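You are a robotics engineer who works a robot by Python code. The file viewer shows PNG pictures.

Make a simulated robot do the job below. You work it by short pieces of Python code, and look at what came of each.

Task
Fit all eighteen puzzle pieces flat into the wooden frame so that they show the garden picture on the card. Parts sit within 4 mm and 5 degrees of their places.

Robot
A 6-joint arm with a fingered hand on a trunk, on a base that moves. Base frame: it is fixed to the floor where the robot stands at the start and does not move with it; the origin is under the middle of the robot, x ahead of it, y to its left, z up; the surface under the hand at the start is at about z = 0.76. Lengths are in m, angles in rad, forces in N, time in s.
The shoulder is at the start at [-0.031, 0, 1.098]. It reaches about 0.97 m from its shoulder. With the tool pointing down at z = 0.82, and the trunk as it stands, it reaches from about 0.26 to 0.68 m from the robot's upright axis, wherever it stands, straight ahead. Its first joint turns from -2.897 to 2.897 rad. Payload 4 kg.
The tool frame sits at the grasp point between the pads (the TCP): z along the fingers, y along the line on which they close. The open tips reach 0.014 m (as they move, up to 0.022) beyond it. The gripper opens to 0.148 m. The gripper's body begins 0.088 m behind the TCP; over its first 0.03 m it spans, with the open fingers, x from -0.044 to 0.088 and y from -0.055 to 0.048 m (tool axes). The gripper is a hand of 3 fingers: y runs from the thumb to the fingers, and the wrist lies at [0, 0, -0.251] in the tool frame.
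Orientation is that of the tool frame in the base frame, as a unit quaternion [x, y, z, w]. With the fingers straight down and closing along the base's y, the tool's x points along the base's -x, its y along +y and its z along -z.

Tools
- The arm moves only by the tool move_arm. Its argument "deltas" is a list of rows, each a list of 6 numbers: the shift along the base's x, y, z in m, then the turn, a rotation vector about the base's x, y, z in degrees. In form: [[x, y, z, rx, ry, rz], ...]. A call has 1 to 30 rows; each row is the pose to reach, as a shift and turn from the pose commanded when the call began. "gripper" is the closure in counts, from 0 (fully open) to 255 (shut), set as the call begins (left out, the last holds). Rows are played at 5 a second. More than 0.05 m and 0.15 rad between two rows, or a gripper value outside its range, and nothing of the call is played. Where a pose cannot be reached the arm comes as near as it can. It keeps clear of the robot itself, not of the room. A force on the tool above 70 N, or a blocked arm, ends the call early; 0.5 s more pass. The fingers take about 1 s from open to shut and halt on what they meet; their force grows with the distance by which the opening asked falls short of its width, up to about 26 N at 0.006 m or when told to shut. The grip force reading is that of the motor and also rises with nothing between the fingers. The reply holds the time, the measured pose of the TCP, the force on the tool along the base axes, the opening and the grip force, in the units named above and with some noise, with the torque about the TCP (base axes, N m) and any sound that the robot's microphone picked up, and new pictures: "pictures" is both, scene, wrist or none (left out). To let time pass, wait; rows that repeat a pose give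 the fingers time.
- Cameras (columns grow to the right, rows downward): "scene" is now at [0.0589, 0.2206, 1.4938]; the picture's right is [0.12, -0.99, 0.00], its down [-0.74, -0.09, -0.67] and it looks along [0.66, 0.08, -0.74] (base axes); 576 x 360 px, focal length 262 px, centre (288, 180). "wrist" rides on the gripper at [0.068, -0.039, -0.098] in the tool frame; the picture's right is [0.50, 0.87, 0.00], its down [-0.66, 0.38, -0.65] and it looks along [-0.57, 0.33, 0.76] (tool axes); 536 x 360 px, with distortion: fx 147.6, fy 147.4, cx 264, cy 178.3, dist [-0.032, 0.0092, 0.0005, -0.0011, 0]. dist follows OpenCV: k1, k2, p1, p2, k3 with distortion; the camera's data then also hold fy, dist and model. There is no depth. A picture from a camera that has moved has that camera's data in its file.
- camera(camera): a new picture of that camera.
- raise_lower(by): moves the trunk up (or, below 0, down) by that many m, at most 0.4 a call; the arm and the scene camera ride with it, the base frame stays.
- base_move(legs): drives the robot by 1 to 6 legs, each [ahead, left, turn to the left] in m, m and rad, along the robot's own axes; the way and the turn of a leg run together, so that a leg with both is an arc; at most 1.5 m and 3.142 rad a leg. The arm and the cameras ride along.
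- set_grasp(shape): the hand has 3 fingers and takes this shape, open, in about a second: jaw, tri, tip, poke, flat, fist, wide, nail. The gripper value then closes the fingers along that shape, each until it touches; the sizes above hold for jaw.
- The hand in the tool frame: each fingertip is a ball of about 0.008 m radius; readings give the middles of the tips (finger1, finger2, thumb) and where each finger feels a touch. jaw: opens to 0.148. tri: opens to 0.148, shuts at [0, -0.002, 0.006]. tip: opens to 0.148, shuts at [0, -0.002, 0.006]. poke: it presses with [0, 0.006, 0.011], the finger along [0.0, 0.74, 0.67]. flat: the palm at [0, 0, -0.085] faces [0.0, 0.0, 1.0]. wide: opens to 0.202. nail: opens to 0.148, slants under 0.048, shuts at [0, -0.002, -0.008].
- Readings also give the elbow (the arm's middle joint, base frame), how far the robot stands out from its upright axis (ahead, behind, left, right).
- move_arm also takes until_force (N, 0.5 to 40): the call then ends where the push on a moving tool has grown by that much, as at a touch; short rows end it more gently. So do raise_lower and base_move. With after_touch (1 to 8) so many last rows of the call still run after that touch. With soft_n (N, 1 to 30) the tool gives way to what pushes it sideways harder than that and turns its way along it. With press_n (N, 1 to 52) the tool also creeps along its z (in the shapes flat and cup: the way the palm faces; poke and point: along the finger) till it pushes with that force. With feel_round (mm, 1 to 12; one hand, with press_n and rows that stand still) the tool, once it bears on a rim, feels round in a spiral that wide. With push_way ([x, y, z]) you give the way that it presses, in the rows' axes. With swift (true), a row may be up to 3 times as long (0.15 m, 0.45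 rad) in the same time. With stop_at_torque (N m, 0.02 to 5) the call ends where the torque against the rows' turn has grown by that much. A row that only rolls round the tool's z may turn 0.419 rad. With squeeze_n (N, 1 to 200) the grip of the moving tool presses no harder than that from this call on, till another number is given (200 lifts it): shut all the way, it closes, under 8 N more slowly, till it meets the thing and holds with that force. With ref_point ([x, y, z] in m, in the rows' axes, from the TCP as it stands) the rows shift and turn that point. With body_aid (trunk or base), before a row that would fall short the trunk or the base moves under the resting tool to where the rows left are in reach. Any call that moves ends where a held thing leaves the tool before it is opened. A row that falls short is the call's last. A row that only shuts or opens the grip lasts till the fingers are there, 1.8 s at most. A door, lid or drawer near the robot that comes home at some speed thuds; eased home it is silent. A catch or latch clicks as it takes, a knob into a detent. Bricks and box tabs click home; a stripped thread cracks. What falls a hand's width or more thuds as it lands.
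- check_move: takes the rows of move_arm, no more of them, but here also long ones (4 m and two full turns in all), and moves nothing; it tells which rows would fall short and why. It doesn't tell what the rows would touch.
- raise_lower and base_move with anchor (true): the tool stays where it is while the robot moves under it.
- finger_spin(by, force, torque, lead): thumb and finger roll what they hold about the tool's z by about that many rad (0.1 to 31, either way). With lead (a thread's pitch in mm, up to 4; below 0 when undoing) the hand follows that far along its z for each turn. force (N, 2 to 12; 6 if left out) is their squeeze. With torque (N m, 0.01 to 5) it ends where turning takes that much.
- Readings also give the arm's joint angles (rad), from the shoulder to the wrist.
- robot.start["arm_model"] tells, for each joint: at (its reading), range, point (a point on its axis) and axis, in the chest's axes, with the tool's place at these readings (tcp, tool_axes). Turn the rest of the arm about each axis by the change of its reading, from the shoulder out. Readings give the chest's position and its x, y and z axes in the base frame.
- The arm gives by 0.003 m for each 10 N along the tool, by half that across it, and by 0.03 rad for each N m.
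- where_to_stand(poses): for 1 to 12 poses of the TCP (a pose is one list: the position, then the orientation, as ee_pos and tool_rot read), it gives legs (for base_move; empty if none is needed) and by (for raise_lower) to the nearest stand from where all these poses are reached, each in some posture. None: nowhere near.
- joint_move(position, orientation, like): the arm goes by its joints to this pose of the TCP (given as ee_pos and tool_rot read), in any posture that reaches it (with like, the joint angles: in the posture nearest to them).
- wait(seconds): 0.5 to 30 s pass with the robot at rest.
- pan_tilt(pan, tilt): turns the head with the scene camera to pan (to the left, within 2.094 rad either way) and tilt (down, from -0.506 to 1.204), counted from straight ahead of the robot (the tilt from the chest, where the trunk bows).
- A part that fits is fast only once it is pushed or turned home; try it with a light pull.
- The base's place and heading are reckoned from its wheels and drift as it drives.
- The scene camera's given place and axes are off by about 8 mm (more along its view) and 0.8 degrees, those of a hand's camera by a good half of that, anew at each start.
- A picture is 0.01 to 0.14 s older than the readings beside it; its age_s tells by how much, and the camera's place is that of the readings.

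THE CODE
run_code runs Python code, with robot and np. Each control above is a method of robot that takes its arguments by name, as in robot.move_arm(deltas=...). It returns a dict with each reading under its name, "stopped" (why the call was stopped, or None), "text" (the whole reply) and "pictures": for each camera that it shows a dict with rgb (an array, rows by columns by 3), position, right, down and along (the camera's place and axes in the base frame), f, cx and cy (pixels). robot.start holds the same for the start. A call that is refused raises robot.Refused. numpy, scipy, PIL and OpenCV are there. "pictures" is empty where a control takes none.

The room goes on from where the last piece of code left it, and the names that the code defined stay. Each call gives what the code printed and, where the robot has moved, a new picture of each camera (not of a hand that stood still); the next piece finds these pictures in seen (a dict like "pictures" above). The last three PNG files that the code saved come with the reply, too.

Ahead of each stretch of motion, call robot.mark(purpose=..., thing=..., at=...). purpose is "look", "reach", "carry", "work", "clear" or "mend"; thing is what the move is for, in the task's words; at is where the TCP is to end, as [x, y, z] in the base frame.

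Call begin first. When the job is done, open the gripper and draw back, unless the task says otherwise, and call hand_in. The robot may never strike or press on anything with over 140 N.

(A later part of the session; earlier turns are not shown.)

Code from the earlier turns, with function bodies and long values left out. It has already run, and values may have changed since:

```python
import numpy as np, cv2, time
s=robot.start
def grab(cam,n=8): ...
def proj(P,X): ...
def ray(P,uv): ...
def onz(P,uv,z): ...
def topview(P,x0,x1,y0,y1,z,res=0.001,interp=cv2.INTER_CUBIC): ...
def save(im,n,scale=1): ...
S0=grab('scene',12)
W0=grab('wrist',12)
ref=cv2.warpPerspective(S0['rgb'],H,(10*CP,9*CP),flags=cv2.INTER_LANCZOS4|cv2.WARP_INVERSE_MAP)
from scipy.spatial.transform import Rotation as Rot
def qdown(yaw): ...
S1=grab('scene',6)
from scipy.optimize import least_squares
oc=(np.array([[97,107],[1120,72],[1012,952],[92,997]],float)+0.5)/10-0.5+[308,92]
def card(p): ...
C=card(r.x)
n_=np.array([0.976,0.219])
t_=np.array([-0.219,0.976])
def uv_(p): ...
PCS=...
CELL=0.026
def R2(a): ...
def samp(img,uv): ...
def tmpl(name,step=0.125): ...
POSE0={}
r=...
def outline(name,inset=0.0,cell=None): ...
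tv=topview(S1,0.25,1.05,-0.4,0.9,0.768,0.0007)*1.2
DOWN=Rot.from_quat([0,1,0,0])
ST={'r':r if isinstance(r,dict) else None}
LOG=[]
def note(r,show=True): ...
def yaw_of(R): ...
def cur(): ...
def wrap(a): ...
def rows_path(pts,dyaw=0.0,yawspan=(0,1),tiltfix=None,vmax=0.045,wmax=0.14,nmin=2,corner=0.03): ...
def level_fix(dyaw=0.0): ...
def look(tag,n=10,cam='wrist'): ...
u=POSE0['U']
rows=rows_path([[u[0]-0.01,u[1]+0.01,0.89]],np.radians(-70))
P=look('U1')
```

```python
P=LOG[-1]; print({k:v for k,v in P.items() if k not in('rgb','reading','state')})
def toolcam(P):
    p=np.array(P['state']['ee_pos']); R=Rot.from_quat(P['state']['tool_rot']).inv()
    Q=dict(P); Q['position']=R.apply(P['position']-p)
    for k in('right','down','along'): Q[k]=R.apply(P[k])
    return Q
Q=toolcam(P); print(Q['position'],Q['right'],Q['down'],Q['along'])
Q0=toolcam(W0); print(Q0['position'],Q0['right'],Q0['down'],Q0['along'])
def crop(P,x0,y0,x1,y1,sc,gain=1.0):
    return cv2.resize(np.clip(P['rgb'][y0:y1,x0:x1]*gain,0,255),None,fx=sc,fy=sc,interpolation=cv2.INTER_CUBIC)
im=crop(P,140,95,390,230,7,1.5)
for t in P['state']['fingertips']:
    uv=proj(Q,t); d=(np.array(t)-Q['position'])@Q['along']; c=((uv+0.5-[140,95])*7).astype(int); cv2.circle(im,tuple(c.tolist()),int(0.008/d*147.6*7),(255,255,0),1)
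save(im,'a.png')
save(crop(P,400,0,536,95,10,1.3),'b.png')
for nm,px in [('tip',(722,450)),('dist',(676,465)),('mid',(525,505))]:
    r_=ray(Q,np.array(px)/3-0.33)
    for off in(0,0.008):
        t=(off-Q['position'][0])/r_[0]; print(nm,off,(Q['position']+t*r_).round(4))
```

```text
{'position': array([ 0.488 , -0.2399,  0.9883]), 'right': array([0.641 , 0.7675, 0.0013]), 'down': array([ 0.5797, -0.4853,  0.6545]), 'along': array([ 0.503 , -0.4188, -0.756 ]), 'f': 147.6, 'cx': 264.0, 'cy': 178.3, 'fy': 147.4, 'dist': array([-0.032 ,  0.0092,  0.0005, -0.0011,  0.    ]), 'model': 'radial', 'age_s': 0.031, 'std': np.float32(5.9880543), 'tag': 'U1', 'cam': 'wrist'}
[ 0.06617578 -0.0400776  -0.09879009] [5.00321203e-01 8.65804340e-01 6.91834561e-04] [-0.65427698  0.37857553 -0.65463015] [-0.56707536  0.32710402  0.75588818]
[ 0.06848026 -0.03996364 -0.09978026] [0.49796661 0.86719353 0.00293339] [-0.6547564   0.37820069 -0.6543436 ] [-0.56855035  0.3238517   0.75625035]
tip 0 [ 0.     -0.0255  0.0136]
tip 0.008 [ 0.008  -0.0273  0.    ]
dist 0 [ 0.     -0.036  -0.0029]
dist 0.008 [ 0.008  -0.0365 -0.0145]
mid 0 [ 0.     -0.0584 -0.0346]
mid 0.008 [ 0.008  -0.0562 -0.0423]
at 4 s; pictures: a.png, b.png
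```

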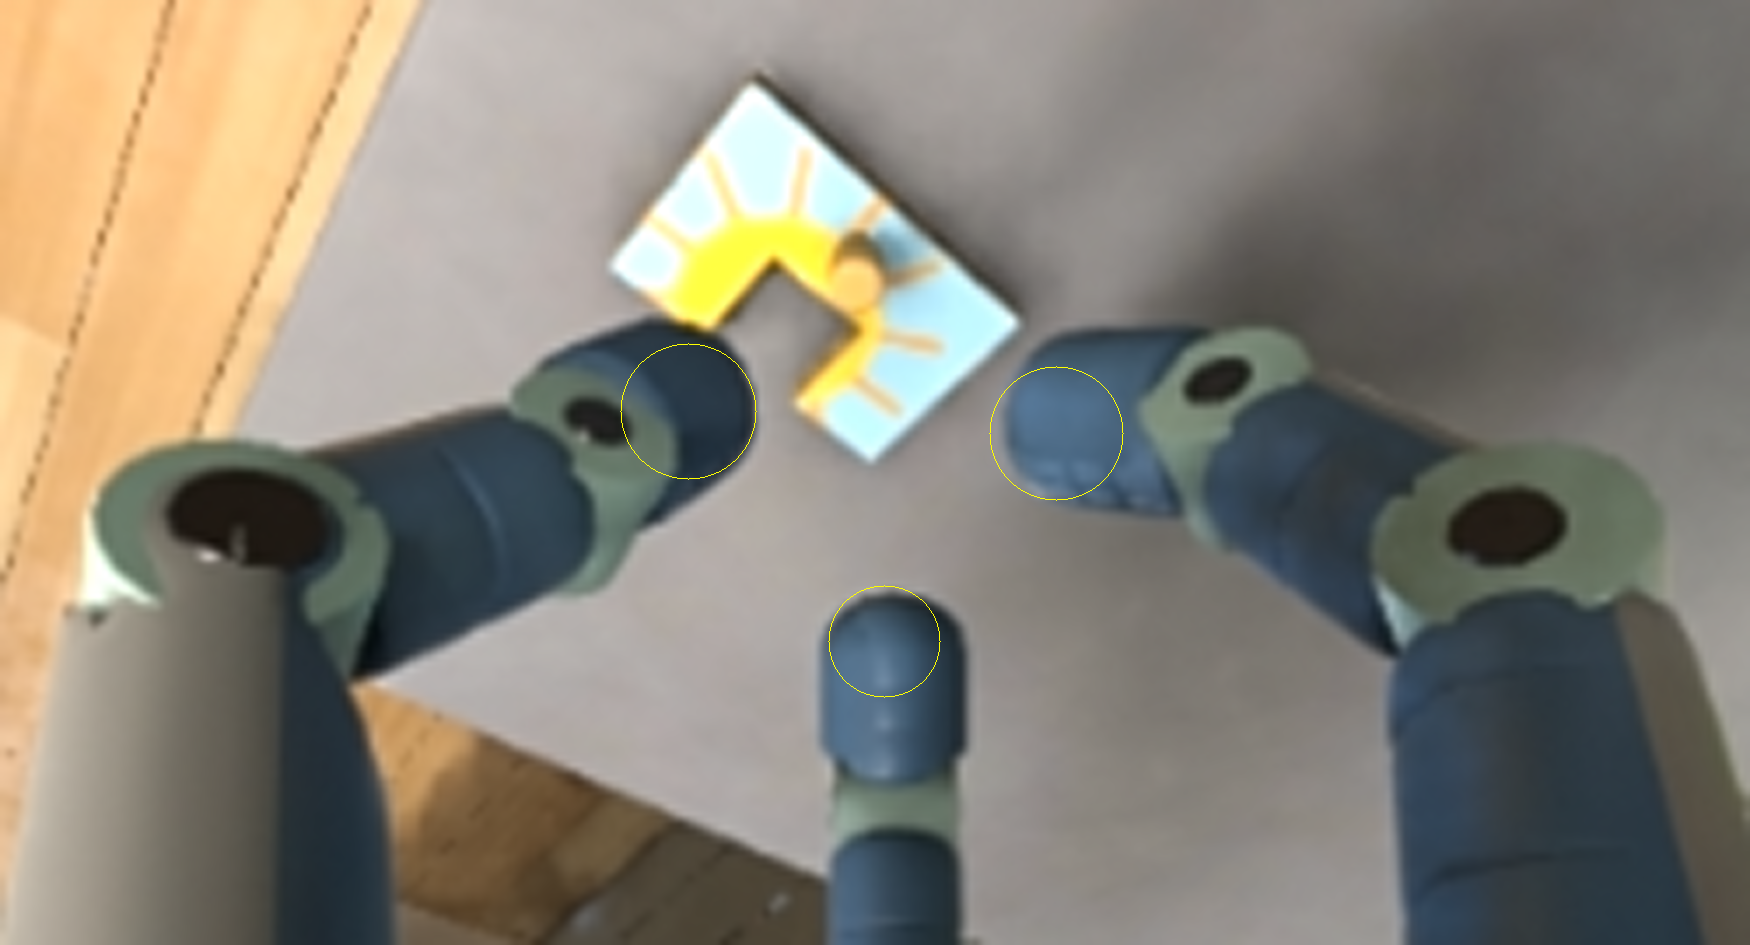

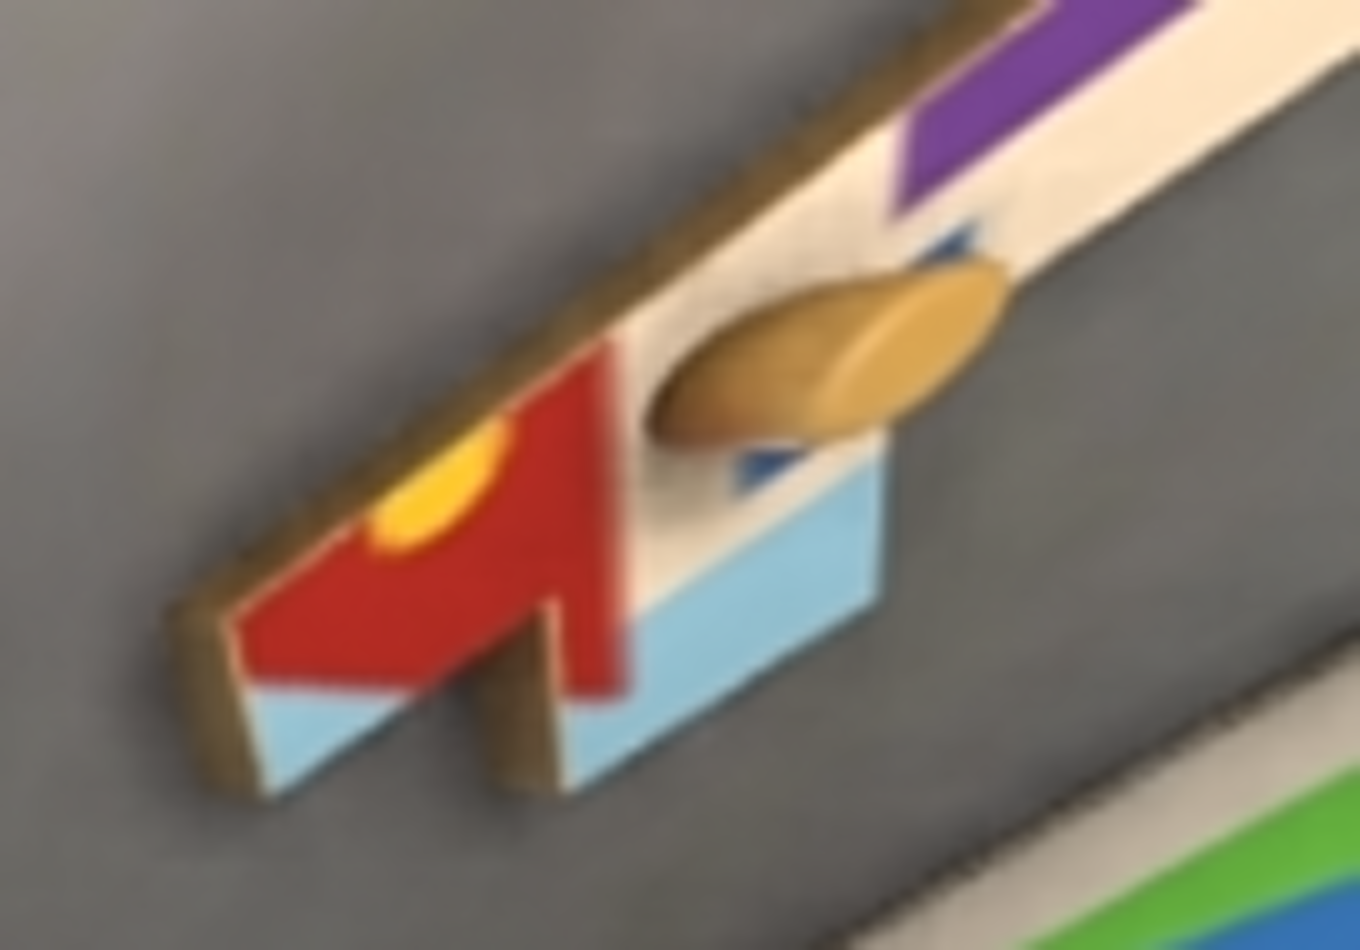

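```python
print({k:v for k,v in seen['wrist'].items() if k!='rgb'})
fr=[]
for i in range(5):
    r_=robot.camera(camera='wrist'); p=r_['pictures']['wrist']; fr.append(p['rgb'].astype(float)); print(p['position'],p['right'],p['along'],p['age_s'],fr[-1].mean(), np.abs(fr[-1]-fr[0]).mean())
print(robot.check_move(deltas=[[0,0,0,0,0,0]])['text'])
print(ST['r']['text'])
print(ST['r'].keys())
save(fr[0][60:200,180:360],'a.png',7)
```

```text
{'position': array([ 0.488 , -0.2399,  0.9883]), 'right': array([0.641 , 0.7675, 0.0013]), 'down': array([ 0.5797, -0.4853,  0.6545]), 'along': array([ 0.503 , -0.4188, -0.756 ]), 'f': 147.6, 'cx': 264.0, 'cy': 178.3, 'fy': 147.4, 'dist': array([-0.032 ,  0.0092,  0.0005, -0.0011,  0.    ]), 'model': 'radial', 'age_s': 0.031}
[ 0.488  -0.2399  0.9883] [0.641  0.7675 0.0013] [ 0.503  -0.4188 -0.756 ] 0.031 98.663579671089 0.0
[ 0.488  -0.2399  0.9883] [0.641  0.7675 0.0013] [ 0.503  -0.4188 -0.756 ] 0.031 110.5376261055832 11.876254145936981
[ 0.488  -0.2399  0.9883] [0.641  0.7675 0.0013] [ 0.503  -0.4188 -0.756 ] 0.031 103.91512576008844 5.260401119402985
[ 0.488  -0.2399  0.9883] [0.641  0.7675 0.0013] [ 0.503  -0.4188 -0.756 ] 0.031 111.099771973466 12.438199626865671
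[ 0.488  -0.2399  0.9883] [0.641  0.7675 0.0013] [ 0.503  -0.4188 -0.756 ] 0.031 105.56240671641791 6.903985281923715
every row is in reach
fingertips at the last pose, as now bent (base frame): [[0.554, -0.267, 0.885], [0.567, -0.305, 0.885], [0.524, -0.3, 0.885]]
clock: 3.7
ee_pos: [0.5485, -0.2881, 0.8895]
tool_rot: [0.573, 0.82, 0.001, 0.0]
ft_force: [-1.0, 0.2, -0.5]
wrist_torque: [0.02, 0.0, -0.01]
finger_gap: 0.0353
grip_force: 0.0
shape: jaw
fingertips: [[0.0196, 0.0121, 0.0058], [-0.0202, 0.0119, 0.0059], [0.0005, -0.0269, 0.0059]]
joint angles: [0.473, 0.827, 0.0, 1.129, 0.084, 1.049, -0.862]
elbow: [0.2682, -0.1391, 1.2812]
joints allow a turn about the tool's z of: [3.84, -2.094]
trunk travel left (down, up): [-0.25, 0.067]
robot x, y, heading: [0.0029, -0.0007, 0.001]
stands out: [0.605, 0.293, 0.334, 0.345]
chest position: [-0.061, 0.0002, 1.1025]
chest axes: [[0.9881, 0.0, -0.1541], [0.0, 1.0, 0.0], [0.1541, 0.0, 0.9881]]
head pan, tilt: [0.002, 1.199]
dict_keys(['stopped', 'text', 'clock', 'ee_pos', 'tool_rot', 'ft_force', 'wrist_torque', 'finger_gap', 'grip_force', 'shape', 'fingertips', 'joint angles', 'elbow', "joints allow a turn about the tool's z of", 'trunk travel left (down, up)', 'robot x, y, heading', 'stands out', 'chest position', 'chest axes', 'head pan, tilt', 'pictures'])
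at 4 s; pictures: scene, wrist, a.png
```

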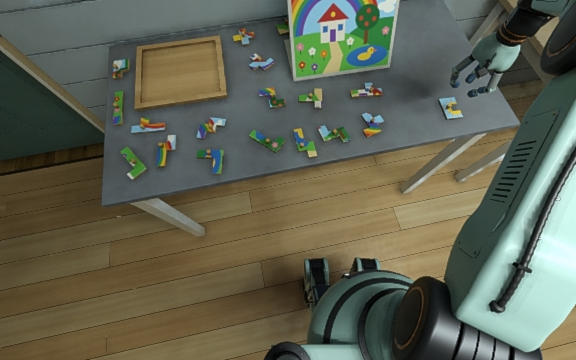

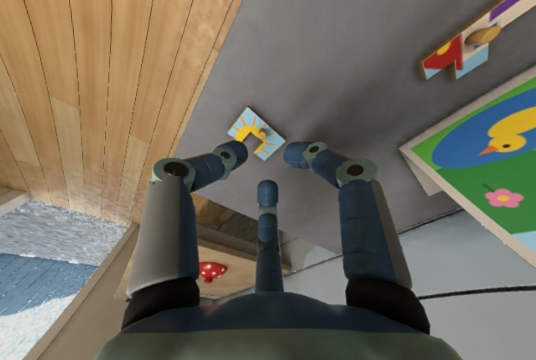

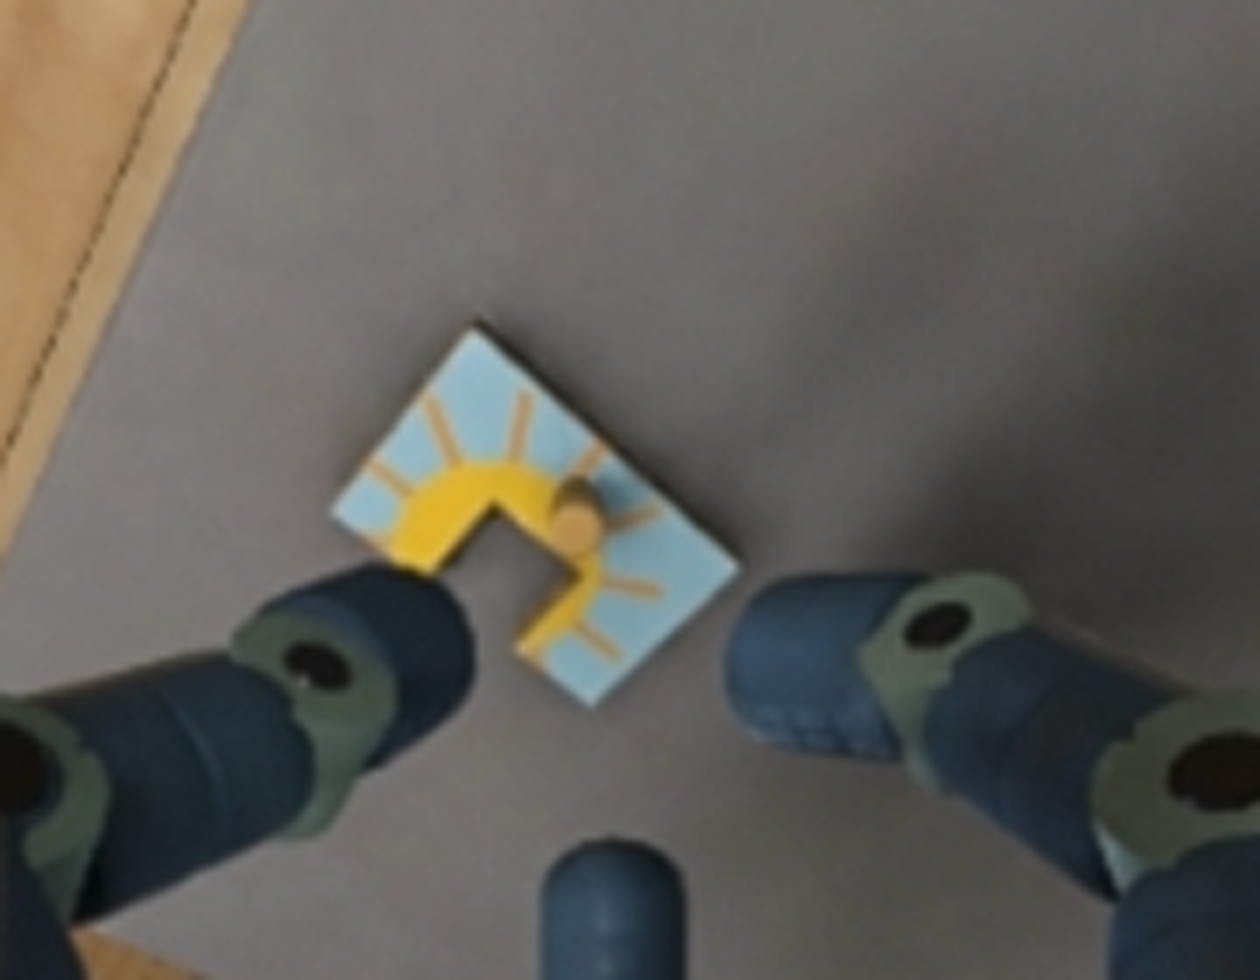

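```python
def edge_samples(name,step=0.0015,margin=0.002,cell=None):
    """samples of the nominal outline in cell units, with the inward normal"""
    Q=outline(name,0,1.0); c=cell or CELL; P_=[];N=[];T=[];S=[]
    for i in range(len(Q)):
        a,b=Q[i],Q[(i+1)%len(Q)]; L=np.linalg.norm(b-a); d=(b-a)/L
        for t in np.linspace(margin/c,L-margin/c,max(2,int((L*c-2*margin)/step))):
            P_.append(a+t*d);N.append([-d[1],d[0]]);T.append(d);S.append(i)
    return np.array(P_),np.array(N),np.array(T),np.array(S)
def sampc(img,uv):
    uv=np.asarray(uv,np.float32); sh=uv.shape[:-1]; u=uv.reshape(-1,2); n=len(u); m=(n+1023)//1024*1024
    u=np.concatenate([u,np.zeros((m-n,2),np.float32)]).reshape(-1,1024,2)
    o=cv2.remap(img,u[...,0],u[...,1],cv2.INTER_CUBIC,borderMode=cv2.BORDER_REPLICATE)
    return o.reshape(m,-1)[:n].reshape(*sh,-1)
def find_edges(img,uv,nrm,R,want=None,tw=1.0):
    """offset along nrm of the best colour step near each uv; want = expected colour step along nrm"""
    st=0.125; o=np.arange(-R-1,R+1.001,st); tg=np.stack([-nrm[:,1],nrm[:,0]],-1)
    pr=np.mean([sampc(img,uv[:,None]+o[None,:,None]*nrm[:,None]+k*tg[:,None]) for k in(-tw,0,tw)],0)
    g=pr[:,8:]-pr[:,:-8]; o=o[4:-4]
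    m=np.linalg.norm(g,axis=-1)
    if want is not None:
        w=want/np.linalg.norm(want,axis=-1,keepdims=True); cs=(g*w[:,None]).sum(-1)/(m+1e-6); m2=m*np.clip(cs+0.3,0,1)
    else: m2=m
    pk=np.zeros_like(m,bool); pk[:,1:-1]=(m[:,1:-1]>=m[:,:-2])&(m[:,1:-1]>m[:,2:])
    sc=m2*pk*np.exp(-0.5*(o/(R*0.9))**2)
    i=sc.argmax(1); ar=np.arange(len(i)); ok=sc[ar,i]>0
    W=np.abs(o[None]-o[i][:,None])<=0.75; wt=np.clip(m-0.6*m[ar,i][:,None],0,None)*W
    off=(wt*o).sum(1)/(wt.sum(1)+1e-9)
    return off,m2[ar,i]*ok
def refcol(name,Lc):
    k=PCS[name][1]; return samp(ref,np.stack([(Lc[:,0]+k[1]+.5)*100,(k[0]+.5-Lc[:,1])*100],-1))
P=LOG[-1]
Pn,N,T,S=edge_samples('U')
def mdl(p,z=0.768):
    w=(Pn*p[3]+N*p[4])@R2(p[2]).T+p[:2]; return np.c_[w,np.full(len(w),z)]
c3=onz(P,np.array([[475,325],[740,567],[590,710],[330,512]])/7-0.43+[180,60],0.768); print(c3, np.linalg.norm(np.diff(c3,axis=0),axis=1))
p=np.r_[(c3[0,:2]+c3[1,:2])/2+[0,-0.0125],POSE0['U'][2],0.026,0.0005]
for R in(3,2,1.5,1.2,1.2):
    X=mdl(p); uv=proj(P,X); t2=proj(P,X+np.c_[T@R2(p[2]).T,np.zeros(len(T))]*1e-3)-uv; n2=proj(P,X+np.c_[N@R2(p[2]).T,np.zeros(len(T))]*1e-3)-uv
    nr=np.stack([-t2[:,1],t2[:,0]],-1); nr/=np.linalg.norm(nr,axis=1,keepdims=True); nr*=np.sign((nr*n2).sum(1))[:,None]
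    off,m=find_edges(P['rgb'],uv,nr,R,refcol('U',Pn+N*0.12)-70); ok=m>15
    tgt=uv+off[:,None]*nr
    r_=least_squares(lambda q:((proj(P,mdl(q))-tgt)*nr).sum(1)[ok],p,loss='cauchy',f_scale=0.15,x_scale=[1e-3,1e-3,1e-2,1e-3,1e-3]); p=r_.x
    print(p.round(5),np.degrees(p[2]),np.median(np.abs(r_.fun)),ok.sum())
print([(i,round(float(np.median(r_.fun[S[ok]==i])),2)) for i in np.unique(S[ok])])
im=crop(P,220,98,295,168,14)
for q in tgt[ok]: cv2.circle(im,tuple(((q+0.5-[220,98])*14).astype(int).tolist()),2,(255,0,0),-1)
save(im,'a.png')
```

```text
[[ 0.51736977 -0.29405488  0.768     ]
 [ 0.59455835 -0.28354215  0.768     ]
 [ 0.60287444 -0.33579438  0.768     ]
 [ 0.52478358 -0.34609059  0.768     ]] [0.07790119 0.05290985 0.07876671]
[ 5.5772e-01 -3.0178e-01  1.7141e+00  2.6390e-02  3.6000e-04] 98.21072830841361 0.038334421555794695 183
[ 5.57720e-01 -3.01750e-01  1.71437e+00  2.63800e-02  3.60000e-04] 98.2262773649909 0.03733151931279585 183
[ 5.57720e-01 -3.01750e-01  1.71435e+00  2.63800e-02  3.60000e-04] 98.22520752736841 0.03586282941675388 183
[ 5.57720e-01 -3.01750e-01  1.71431e+00  2.63800e-02  3.60000e-04] 98.22288947213558 0.036960751203625006 183
[ 5.57720e-01 -3.01750e-01  1.71432e+00  2.63800e-02  3.60000e-04] 98.22310414486397 0.036866606190540996 183
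[(np.int64(0), -0.01), (np.int64(1), 0.01), (np.int64(2), -0.0), (np.int64(3), -0.0), (np.int64(4), -0.02), (np.int64(5), 0.06), (np.int64(6), -0.02), (np.int64(7), -0.03)]
at 4 s; pictures: a.png
```

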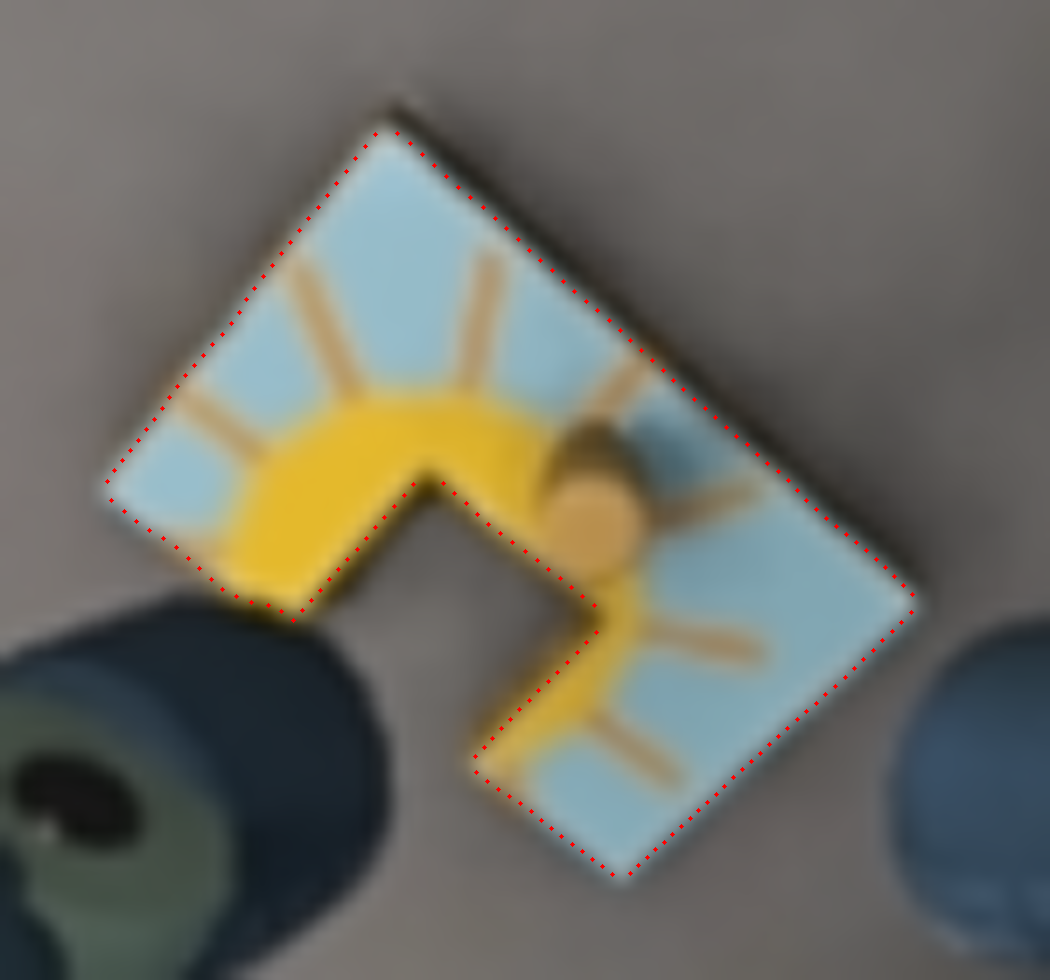

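```python
def go(pts,dyaw=0.0,gripper=None,level=True,show=True,check=False,extra={},**kw):
    rows=rows_path(pts,dyaw,tiltfix=level_fix(dyaw) if level else None,**kw)
    if check:
        t=robot.check_move(deltas=rows[:30])['text']
        if not t.startswith('every row'): print(t); raise RuntimeError('not in reach')
    assert len(rows)<=30,len(rows)
    a=dict(deltas=rows,pictures='wrist',**extra)
    if gripper is not None: a['gripper']=int(gripper)
    r=note(robot.move_arm(**a),show); return r
r=go([[0.5575,-0.301,0.83]],np.radians(-62),check=True)
def rel(r,P):
    p=np.array(r['ee_pos']); R=Rot.from_quat(r['tool_rot']).inv(); return R.apply(P['position']-p).round(4)
print(r['pictures']['wrist']['position'],rel(r,r['pictures']['wrist']),r['pictures']['wrist']['age_s'])
P=look('U2'); print(P['position'],rel(r,P))
save(crop(P,170,70,370,220,8,1.2),'a.png')
```

```text
{'stopped': None, 'clock': 6.0, 'ee_pos': [0.5578, -0.3028, 0.8315], 'tool_rot': [0.914, 0.405, -0.003, -0.001], 'ft_force': [0.0, 0.5, 0.0], 'finger_gap': 0.0363, 'grip_force': 0.1, 'joint angles': [0.476, 0.962, 0.0, 1.035, 0.08, 1.014, 0.222], 'robot x, y, heading': [0.0029, -0.0007, 0.001], 'chest position': [-0.061, 0.0003, 1.1025]} yaw -132.20
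   >> ["joints allow a turn about the tool's z of: [2.793, -3.142]"]
[ 0.5759 -0.2263  0.9289] [ 0.0684 -0.0384 -0.0976] 0.032
[ 0.5759 -0.2263  0.9289] [ 0.0684 -0.0384 -0.0976]
at 6 s; pictures: scene, wrist, a.png
```

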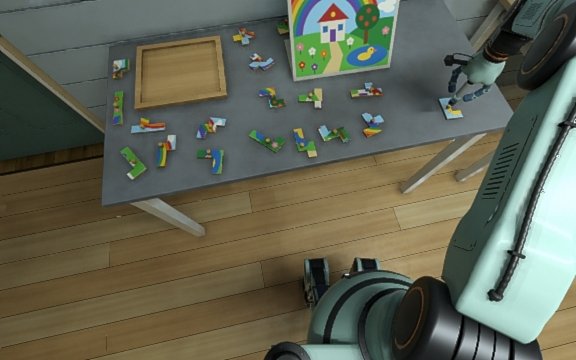

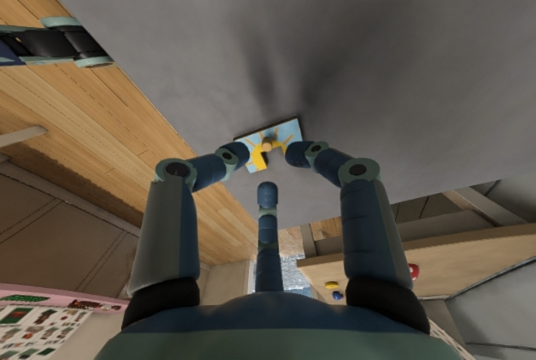

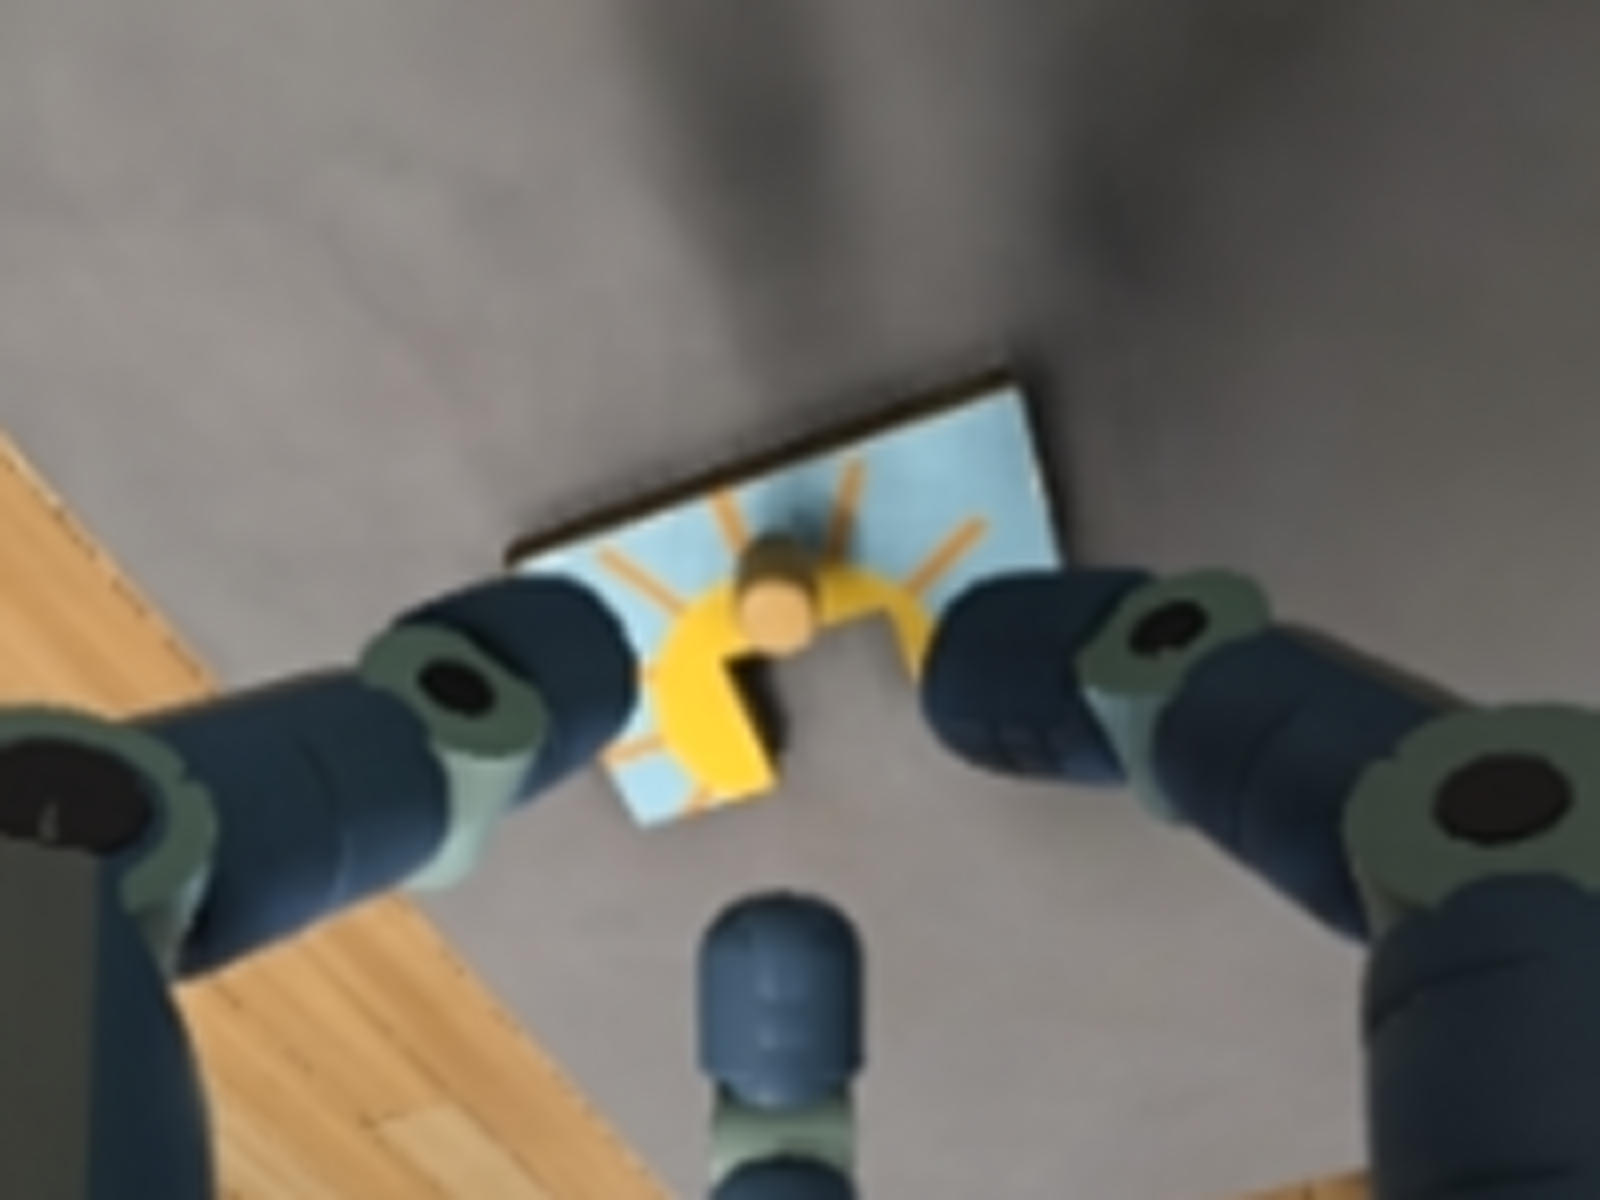

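```python
CAM_P=np.array([0.068,-0.039,-0.098])
_al=np.array([-0.567,0.3273,0.7559]); _al/=np.linalg.norm(_al); _r=np.array([0.5,0.8660254,0]); _d=np.cross(_al,_r)
CAM_R=np.stack([_r,_d,_al],1)  # columns: camera axes in the tool frame
def camR(P):
    M=np.stack([P['right'],P['down'],P['along']],1); U_,_,V_=np.linalg.svd(M); return U_@V_
def tool_from_cam(P):
    R=camR(P)@CAM_R.T; return P['position']-R@CAM_P,Rot.from_matrix(R)
def corrected(P,he,view=None):
    """he: shift (tool axes) and turn (camera axes) of the true camera; view: shift and turn in the base frame about the TCP"""
    Rc=camR(P); Rt=Rc@CAM_R.T; pos=P['position']+Rt@he[:3]; Rn=Rc@Rot.from_rotvec(he[3:6]).as_matrix()
    if view is not None:
        tcp=P['position']-Rt@CAM_P; D=Rot.from_rotvec(view[3:6]).as_matrix(); pos=tcp+view[:3]+D@(pos-tcp); Rn=D@Rn
    Q=dict(P); Q['position']=pos; Q['right'],Q['down'],Q['along']=Rn.T; return Q
for P in LOG:
    p,R=tool_from_cam(P); print(P['tag'],p.round(4),np.degrees(yaw_of(R)).round(2),R.apply([0,0,1]).round(4))
def polymask(polys,sc,org,dil=2):
    m=np.zeros((360*4,536*4),np.uint8)
    for pl in polys: cv2.fillPoly(m,[np.int32((np.array(pl)/sc+org)*4)],255)
    m=cv2.resize(m,(536,360),interpolation=cv2.INTER_AREA)>60
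    return cv2.dilate(m.astype(np.uint8),cv2.getStructuringElement(cv2.MORPH_ELLIPSE,(2*dil+1,2*dil+1)))>0
BODY=[[(280,1080),(365,990),(390,900),(380,880),(447,545),(455,500),(490,472),(560,474),(600,560),(582,600),(598,830),(600,915),(690,890),(765,875),(850,875),(920,890),(1040,915),(1035,840),(1015,570),(1010,490),(1060,472),(1120,485),(1140,545),(1238,860),(1290,990),(1400,1080)]]
M195=polymask(BODY+[[(555,478),(640,455),(650,438),(700,418),(735,428),(746,460),(735,487),(695,512),(680,538),(575,578)],[(850,455),(865,425),(960,422),(985,445),(1060,478),(1020,570),(935,518),(920,503),(860,495)],[(770,560),(785,538),(820,538),(837,560),(852,880),(763,880)]],3,(0,0))
M0=polymask(BODY+[[(345,500),(380,465),(405,360),(440,315),(500,315),(537,355),(510,420),(505,520),(560,640),(585,830),(355,920)],[(1070,350),(1110,308),(1170,310),(1205,350),(1240,460),(1288,510),(1280,900),(1058,810),(1115,540),(1105,430)],[(775,660),(800,643),(828,660),(850,880),(765,880)]],3,(0,0))
LOG[0]['mask']=M0; LOG[1]['mask']=M195; LOG[2]['mask']=M195
KR,KH,TH=0.006,0.018,0.008
def knob_hides(campos,X,kb,r=None,h=None):
    r=(r or KR)+0.0012; h=(h or KH)+0.001; out=np.zeros(len(X),bool); d=campos-X
    for k in np.atleast_2d(kb):
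        t1=np.clip((k[2]+h-X[:,2])/d[:,2],0,1); t0=np.clip((k[2]-X[:,2])/d[:,2],0,1)
        t=np.clip(((k[:2]-X[:,:2])*d[:,:2]).sum(1)/(d[:,:2]**2).sum(1),t0,t1)
        out|=(np.linalg.norm(X[:,:2]+t[:,None]*d[:,:2]-k[:2],axis=1)<r)&(t1>0)
    return out
def img_normals(P,X,Tw,Nw):
    uv=proj(P,X); t2=proj(P,X+Tw*1e-4)-uv; n2=proj(P,X+Nw*1e-4)-uv
    nr=np.stack([-t2[:,1],t2[:,0]],-1); nr/=np.linalg.norm(nr,axis=1,keepdims=True); sg=(nr*n2).sum(1); nr*=np.sign(sg)[:,None]
    return uv,nr,np.abs(sg)*1e4   # px per metre along the normal
def visible(P,X,uv):
    d=X-P['position']; ok=(d@P['along']>0.25*np.linalg.norm(d,axis=1))&(uv[:,0]>4)&(uv[:,0]<P['rgb'].shape[1]-5)&(uv[:,1]>4)&(uv[:,1]<P['rgb'].shape[0]-5)
    if P.get('mask') is not None:
        i=np.clip(np.round(uv).astype(int),0,[P['rgb'].shape[1]-1,P['rgb'].shape[0]-1]); ok&=~P['mask'][i[:,1],i[:,0]]
    return ok
ES={nm:edge_samples(nm) for nm in PCS}
WANT={nm:refcol(nm,ES[nm][0]+ES[nm][1]*0.12)*1.1-np.array([75,68,55]) for nm in PCS}
def z3(a): return np.c_[a,np.zeros(len(a))]
def piece_pts(nm,p,z,cell,ins):
    Pn,N,T,S=ES[nm]; return np.c_[(Pn*cell+N*ins)@R2(p[2]).T+p[:2],np.full(len(Pn),z)]
def measure_piece(Q,nm,p,z,cell,ins,R,thr=12):
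    Pn,N,T,S=ES[nm]; X=piece_pts(nm,p,z,cell,ins)
    uv,nr,sc=img_normals(Q,X,z3(T@R2(p[2]).T),z3(N@R2(p[2]).T))
    ok=visible(Q,X,uv)&~knob_hides(Q['position'],X,[p[0],p[1],z])
    if ok.sum()==0: return np.zeros(0,int),np.zeros((0,2)),np.zeros((0,2))
    i=np.nonzero(ok)[0]; off,m=find_edges(Q['rgb'],uv[i],nr[i],R,WANT[nm][i]); g=m>thr
    return i[g],(uv[i]+off[:,None]*nr[i])[g],nr[i][g]
def fit_piece(Q,nm,p,z,Rs=(5,3,2,1.5,1.2),cell=None,ins=0.0004,freez=False):
    cell=cell or CELL; p=np.r_[p[:3],z]
    for R in Rs:
        i,tg,nr=measure_piece(Q,nm,p,p[3],cell,ins,R)
        if len(i)<10: return p,9,0
        f=lambda q:np.r_[((proj(Q,piece_pts(nm,q,q[3],cell,ins)[i])-tg)*nr).sum(1),(q[3]-z)*(30 if freez else 1e5)]
        r_=least_squares(f,p,loss='cauchy',f_scale=max(0.15,R/6),x_scale=[1e-3,1e-3,1e-2,1e-3]); p=r_.x
    return p,float(np.median(np.abs(r_.fun))),int((np.abs(r_.fun)<0.4).sum())
for P,nms in [(LOG[0],['U','Fa','Yb','Zb','Nb','T','Za']),(LOG[1],['U','Yb']),(LOG[2],['U'])]:
    for nm in nms:
        p,e,n=fit_piece(P,nm,POSE0[nm],0.771,Rs=(3,2,1.5,1.2) if P is LOG[0] else (8,5,3,2,1.5,1.2),freez=P is not LOG[0]); print(P['tag'],nm,p.round(4),np.degrees(p[2]).round(2),round(e,3),n)
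```

```text
start [ 0.3959 -0.1463  1.0888] -0.02 [ 1.1e-03 -8.0e-04 -1.0e+00]
U1 [ 0.5481 -0.2902  0.8903] -69.87 [ 7.0e-04  1.2e-03 -1.0e+00]
U2 [ 0.5585 -0.3027  0.8309] -132.17 [-0.0068  0.0016 -1.    ]
start U [ 0.5543 -0.3032  1.7135  0.771 ] 98.17 0.068 142
start Fa [ 0.4992 -0.0553  0.4475  0.771 ] 25.64 0.106 147
start Yb [ 0.6166 -0.0652 -3.0498  0.771 ] -174.74 0.092 165
start Zb [ 0.4583  0.0654 -1.1839  0.771 ] -67.83 0.11 146
start Nb [0.4118 0.1648 0.201  0.771 ] 11.52 0.083 126
start T [0.593  0.1342 1.5552 0.771 ] 89.11 0.137 126
start Za [ 0.5952  0.2589 -1.3487  0.771 ] -77.27 0.22 54
U1 U [ 0.5566 -0.3008  1.7143  0.7714] 98.22 0.038 164
U1 Yb [ 0.6202 -0.0617 -3.0492  0.7722] -174.71 0.101 91
U2 U [ 0.5612 -0.3028  1.7131  0.7702] 98.15 0.038 103
at 6 s; pictures: none, as the robot has not moved
```

```python
def bundle(views,poses,he,z,cell,ins,fixcell=False,vs=(0.0004,0.001),iters=(3,2,1.2,1.2),show=True):
    """views: list of (picture, [piece keys]); a key is the piece's name, with anything after '@' ignored"""
    keys=sorted({k for _,ks in views for k in ks}); nv=len(views)
    x=np.r_[he,z,cell,ins,np.concatenate([poses[k][:3] for k in keys]),np.zeros(6*nv)]; o=9+3*len(keys); c0=cell
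    # first guesses from each view's own fit
    own={(j,k):fit_piece(corrected(P,he),k.split('@')[0],poses[k],z,Rs=(5,3,2,1.5) if P['position'][2]<1.1 else (3,2,1.5),cell=cell,ins=ins,freez=P['position'][2]<1.1)[0] for j,(P,ks) in enumerate(views) for k in ks}
    for it,R in enumerate(iters):
        M=[]
        for j,(P,ks) in enumerate(views):
            for k in ks:
                a=9+3*keys.index(k); nm=k.split('@')[0]
                if it==0: q=own[j,k]; M.append((j,nm,a)+measure_piece(corrected(P,he),nm,q,q[3],cell,ins,1.2))
                else: M.append((j,nm,a)+measure_piece(corrected(P,x[:6],x[o+6*j:o+6*j+6]),nm,x[a:a+3],x[6],x[7],x[8],R))
        def f(x,raw=False):
            Qs=[corrected(P,x[:6],x[o+6*j:o+6*j+6]) for j,(P,_) in enumerate(views)]
            e=np.concatenate([((proj(Qs[j],piece_pts(nm,x[a:a+3],x[6],x[7],x[8])[i])-tg)*nr).sum(1) for j,nm,a,i,tg,nr in M])
            if raw: return e
            s_=2.0 if it==0 else 0.15
            e=np.sign(e)*s_*np.sqrt(np.log1p((e/s_)**2))/0.25
            v=x[o:].reshape(-1,6)
            return np.r_[e,x[:3]/0.004,x[3:6]/0.007,(x[7]-c0)/(1e-7 if fixcell else 1e-3),(v[:,:3]/vs[0]).ravel(),(v[:,3:]/vs[1]).ravel()]
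        r_=least_squares(f,x,x_scale=1e-3); x=r_.x
    sd=np.sqrt(np.diag(np.linalg.pinv(r_.jac.T@r_.jac)))
    if show:
        print('he',(x[:6]*1e3).round(2),'+-',(sd[:6]*1e3).round(2)); print('z,cell,ins',x[6:9].round(5),sd[6:9].round(5),'med',np.median(np.abs(f(x,True))).round(3))
        print('views',(x[o:].reshape(-1,6)*1e3).round(2))
    return x[:6],x[6],x[7],x[8],{k:x[9+3*i:12+3*i] for i,k in enumerate(keys)},sd
views=[(LOG[0],['U','Fa','Yb','Zb','Nb','T']),(LOG[1],['U','Yb']),(LOG[2],['U'])]
HE,ZT,c_,ins_,ps,sd=bundle(views,POSE0,np.zeros(6),0.771,0.026,0.0004)
print(ps)
Q=corrected(LOG[2],HE); k=ps['U']
top=np.array([778,617])/8-0.44+[170,70]
im=crop(LOG[2],250,125,290,160,25,1.2)
for h,r_,col in[(0,0.006,(255,0,0)),(0.018,0.006,(0,255,0))]:
    a=np.linspace(0,6.28,40); uv=proj(Q,np.c_[k[0]+r_*np.cos(a),k[1]+r_*np.sin(a),np.full(40,ZT+h)]); cv2.polylines(im,[np.int32((uv+.5-[250,125])*25)],True,col,1)
save(im,'a.png')
Q=corrected(LOG[1],HE); k=ps['Yb']; im=crop(LOG[1],410,10,510,85,14,1.2)
for h,r_,col in[(0,0.006,(255,0,0)),(0.018,0.006,(0,255,0))]:
    a=np.linspace(0,6.28,40); uv=proj(Q,np.c_[k[0]+r_*np.cos(a),k[1]+r_*np.sin(a),np.full(40,ZT+h)]); cv2.polylines(im,[np.int32((uv+.5-[410,10])*14)],True,col,1)
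for dz in(0,-0.008):
    w=outline('Yb',0.0004,c_)@R2(k[2]).T+k[:2]; uv=proj(Q,np.c_[w,np.full(len(w),ZT+dz)]); cv2.polylines(im,[np.int32((uv+.5-[410,10])*14)],True,(0,255,255),1)
save(im,'b.png')
```

```text
he [-2.1   0.17  0.1  -6.72 -8.06  5.69] +- [0.67 0.6  4.   1.77 2.81 3.32]
z,cell,ins [7.709e-01 2.607e-02 3.000e-04] [4.05e-03 8.00e-05 4.00e-05] med 0.079
views [[-0.23  0.03 -0.05 -0.15  0.54 -0.11]
 [ 0.33 -0.27 -0.38 -0.46 -0.28  0.15]
 [-0.09  0.25  0.43 -0.15  0.04 -0.23]]
{'Fa': array([ 0.50561224, -0.05586406,  0.4381625 ]), 'Nb': array([0.41991661, 0.1655027 , 0.19594942]), 'T': array([0.60223951, 0.13374948, 1.55207025]), 'U': array([ 0.55837122, -0.30521908,  1.70450672]), 'Yb': array([ 0.62401672, -0.06653863, -3.05489791]), 'Zb': array([ 0.46575126,  0.0654305 , -1.190428  ])}
at 6 s; pictures: a.png, b.png
```

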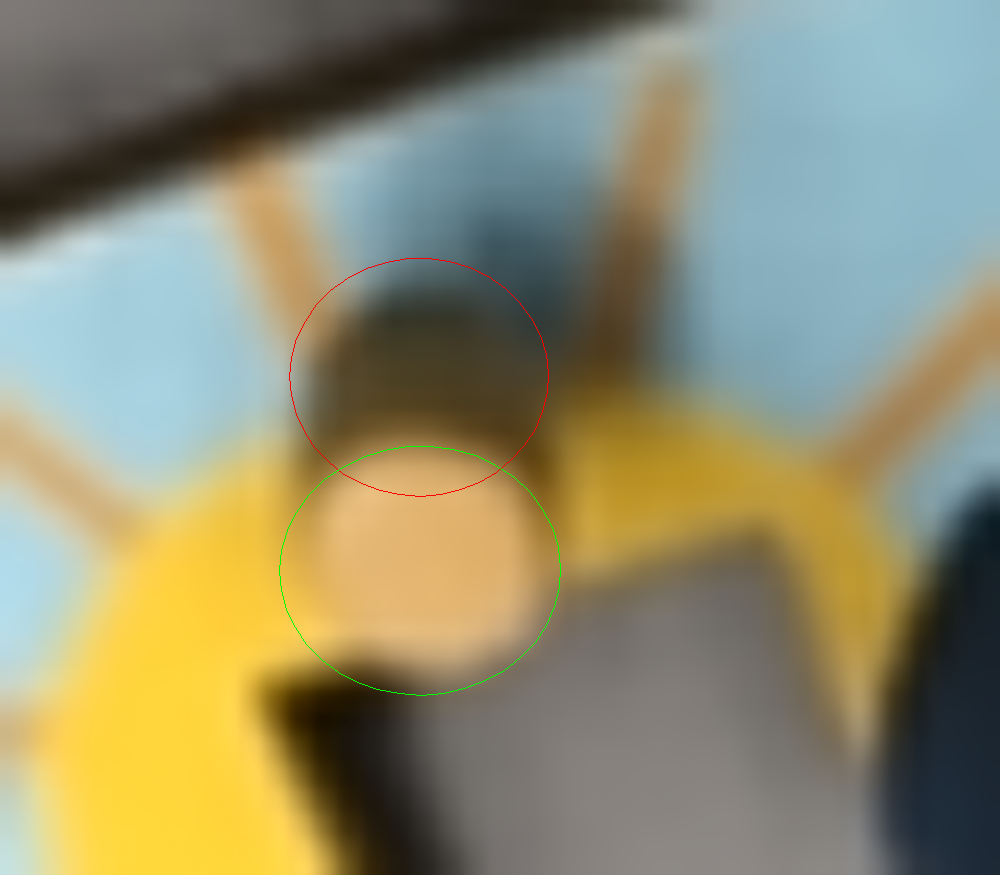

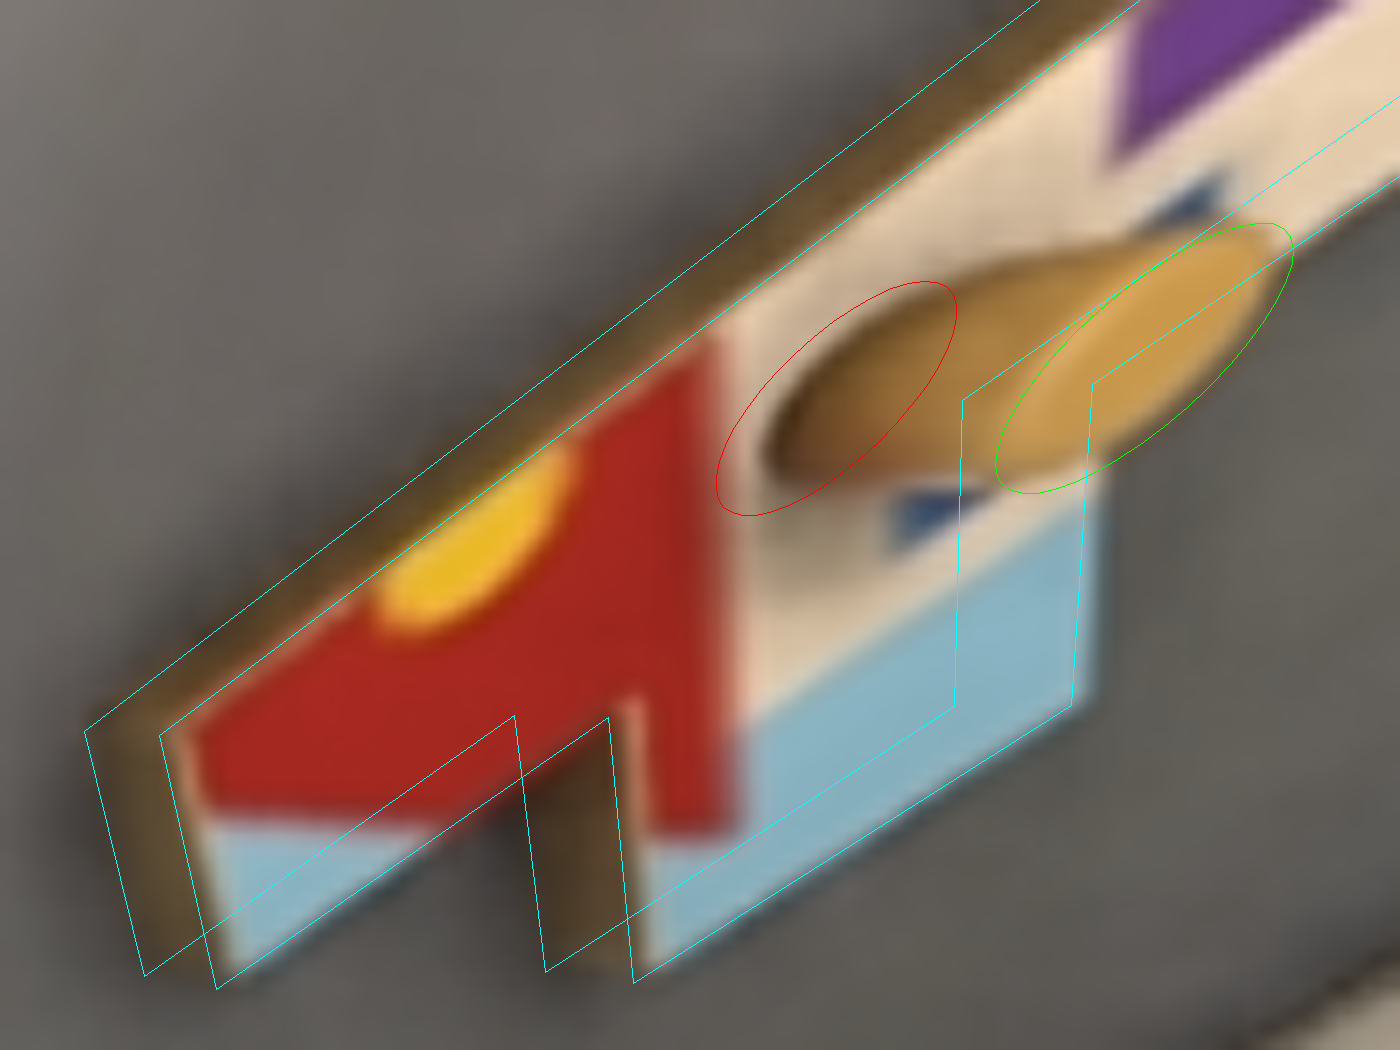

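```python
KR,KH=0.005,0.017
ST['P']=LOG[-1]
def cur(): return tool_from_cam(ST['P'])
_note0=note
def note(r,show=True):
    if 'ee_pos' in r: ST['r']=r
    ST['P']=r['pictures']['wrist'] if 'wrist' in r.get('pictures',{}) else robot.camera(camera='wrist')['pictures']['wrist']
    if show:
        p,R=cur(); z=R.apply([0,0,1])
        print('t',r['clock'],'stop',r['stopped'],'tcp',p.round(4),'yaw %.2f'%np.degrees(yaw_of(R)),'tilt',(z[:2]*1e3).round(1),'ee-cam',((np.array(r['ee_pos'])-p)*1e3).round(1),'F',r['ft_force'],'T',r['wrist_torque'],'gap',r['finger_gap'],'grip',r['grip_force'],'q',r['joint angles'])
        extra=[l for l in r['text'].split('\n') if l.split(':')[0] not in ('clock','ee_pos','tool_rot','ft_force','wrist_torque','finger_gap','grip_force','shape','fingertips','joint angles','elbow','trunk travel left (down, up)','robot x, y, heading','stands out','chest position','chest axes','head pan, tilt',"joints allow a turn about the tool's z of")]
        if extra: print('   >>',extra)
    return r
GRIPC=np.array([0,-0.002,0])
p,R=cur(); k=ps['U']; tg=np.r_[k[:2],0]-R.apply(GRIPC); d=tg-p
tf=np.degrees(level_fix())
rows=[[d[0]*.6,d[1]*.6,-0.015,*(tf*.6)],[d[0],d[1],-0.03,*tf],[d[0],d[1],-0.036,*tf]]
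note(robot.move_arm(deltas=rows,gripper=219,pictures='wrist'))
P=look('U3'); print(ST['r']['fingertips'])
save(crop(P,190,90,350,220,9,1.2),'a.png')
```

```text
t 7.0 stop None tcp [ 0.5595 -0.3081  0.7963] yaw -132.19 tilt [3.8 1.1] ee-cam [ 0.5  0.3 -0.3] F [0.6, 0.3, 0.4] T [0.03, 0.01, -0.02] gap 0.0185 grip 0.1 q [0.482, 1.026, 0.0, 1.012, 0.089, 0.965, 0.209]
[[0.0087, 0.0051, 0.0015], [-0.0088, 0.004, 0.0018], [0.0, -0.0122, 0.0031]]
at 7 s; pictures: scene, wrist, a.png
```

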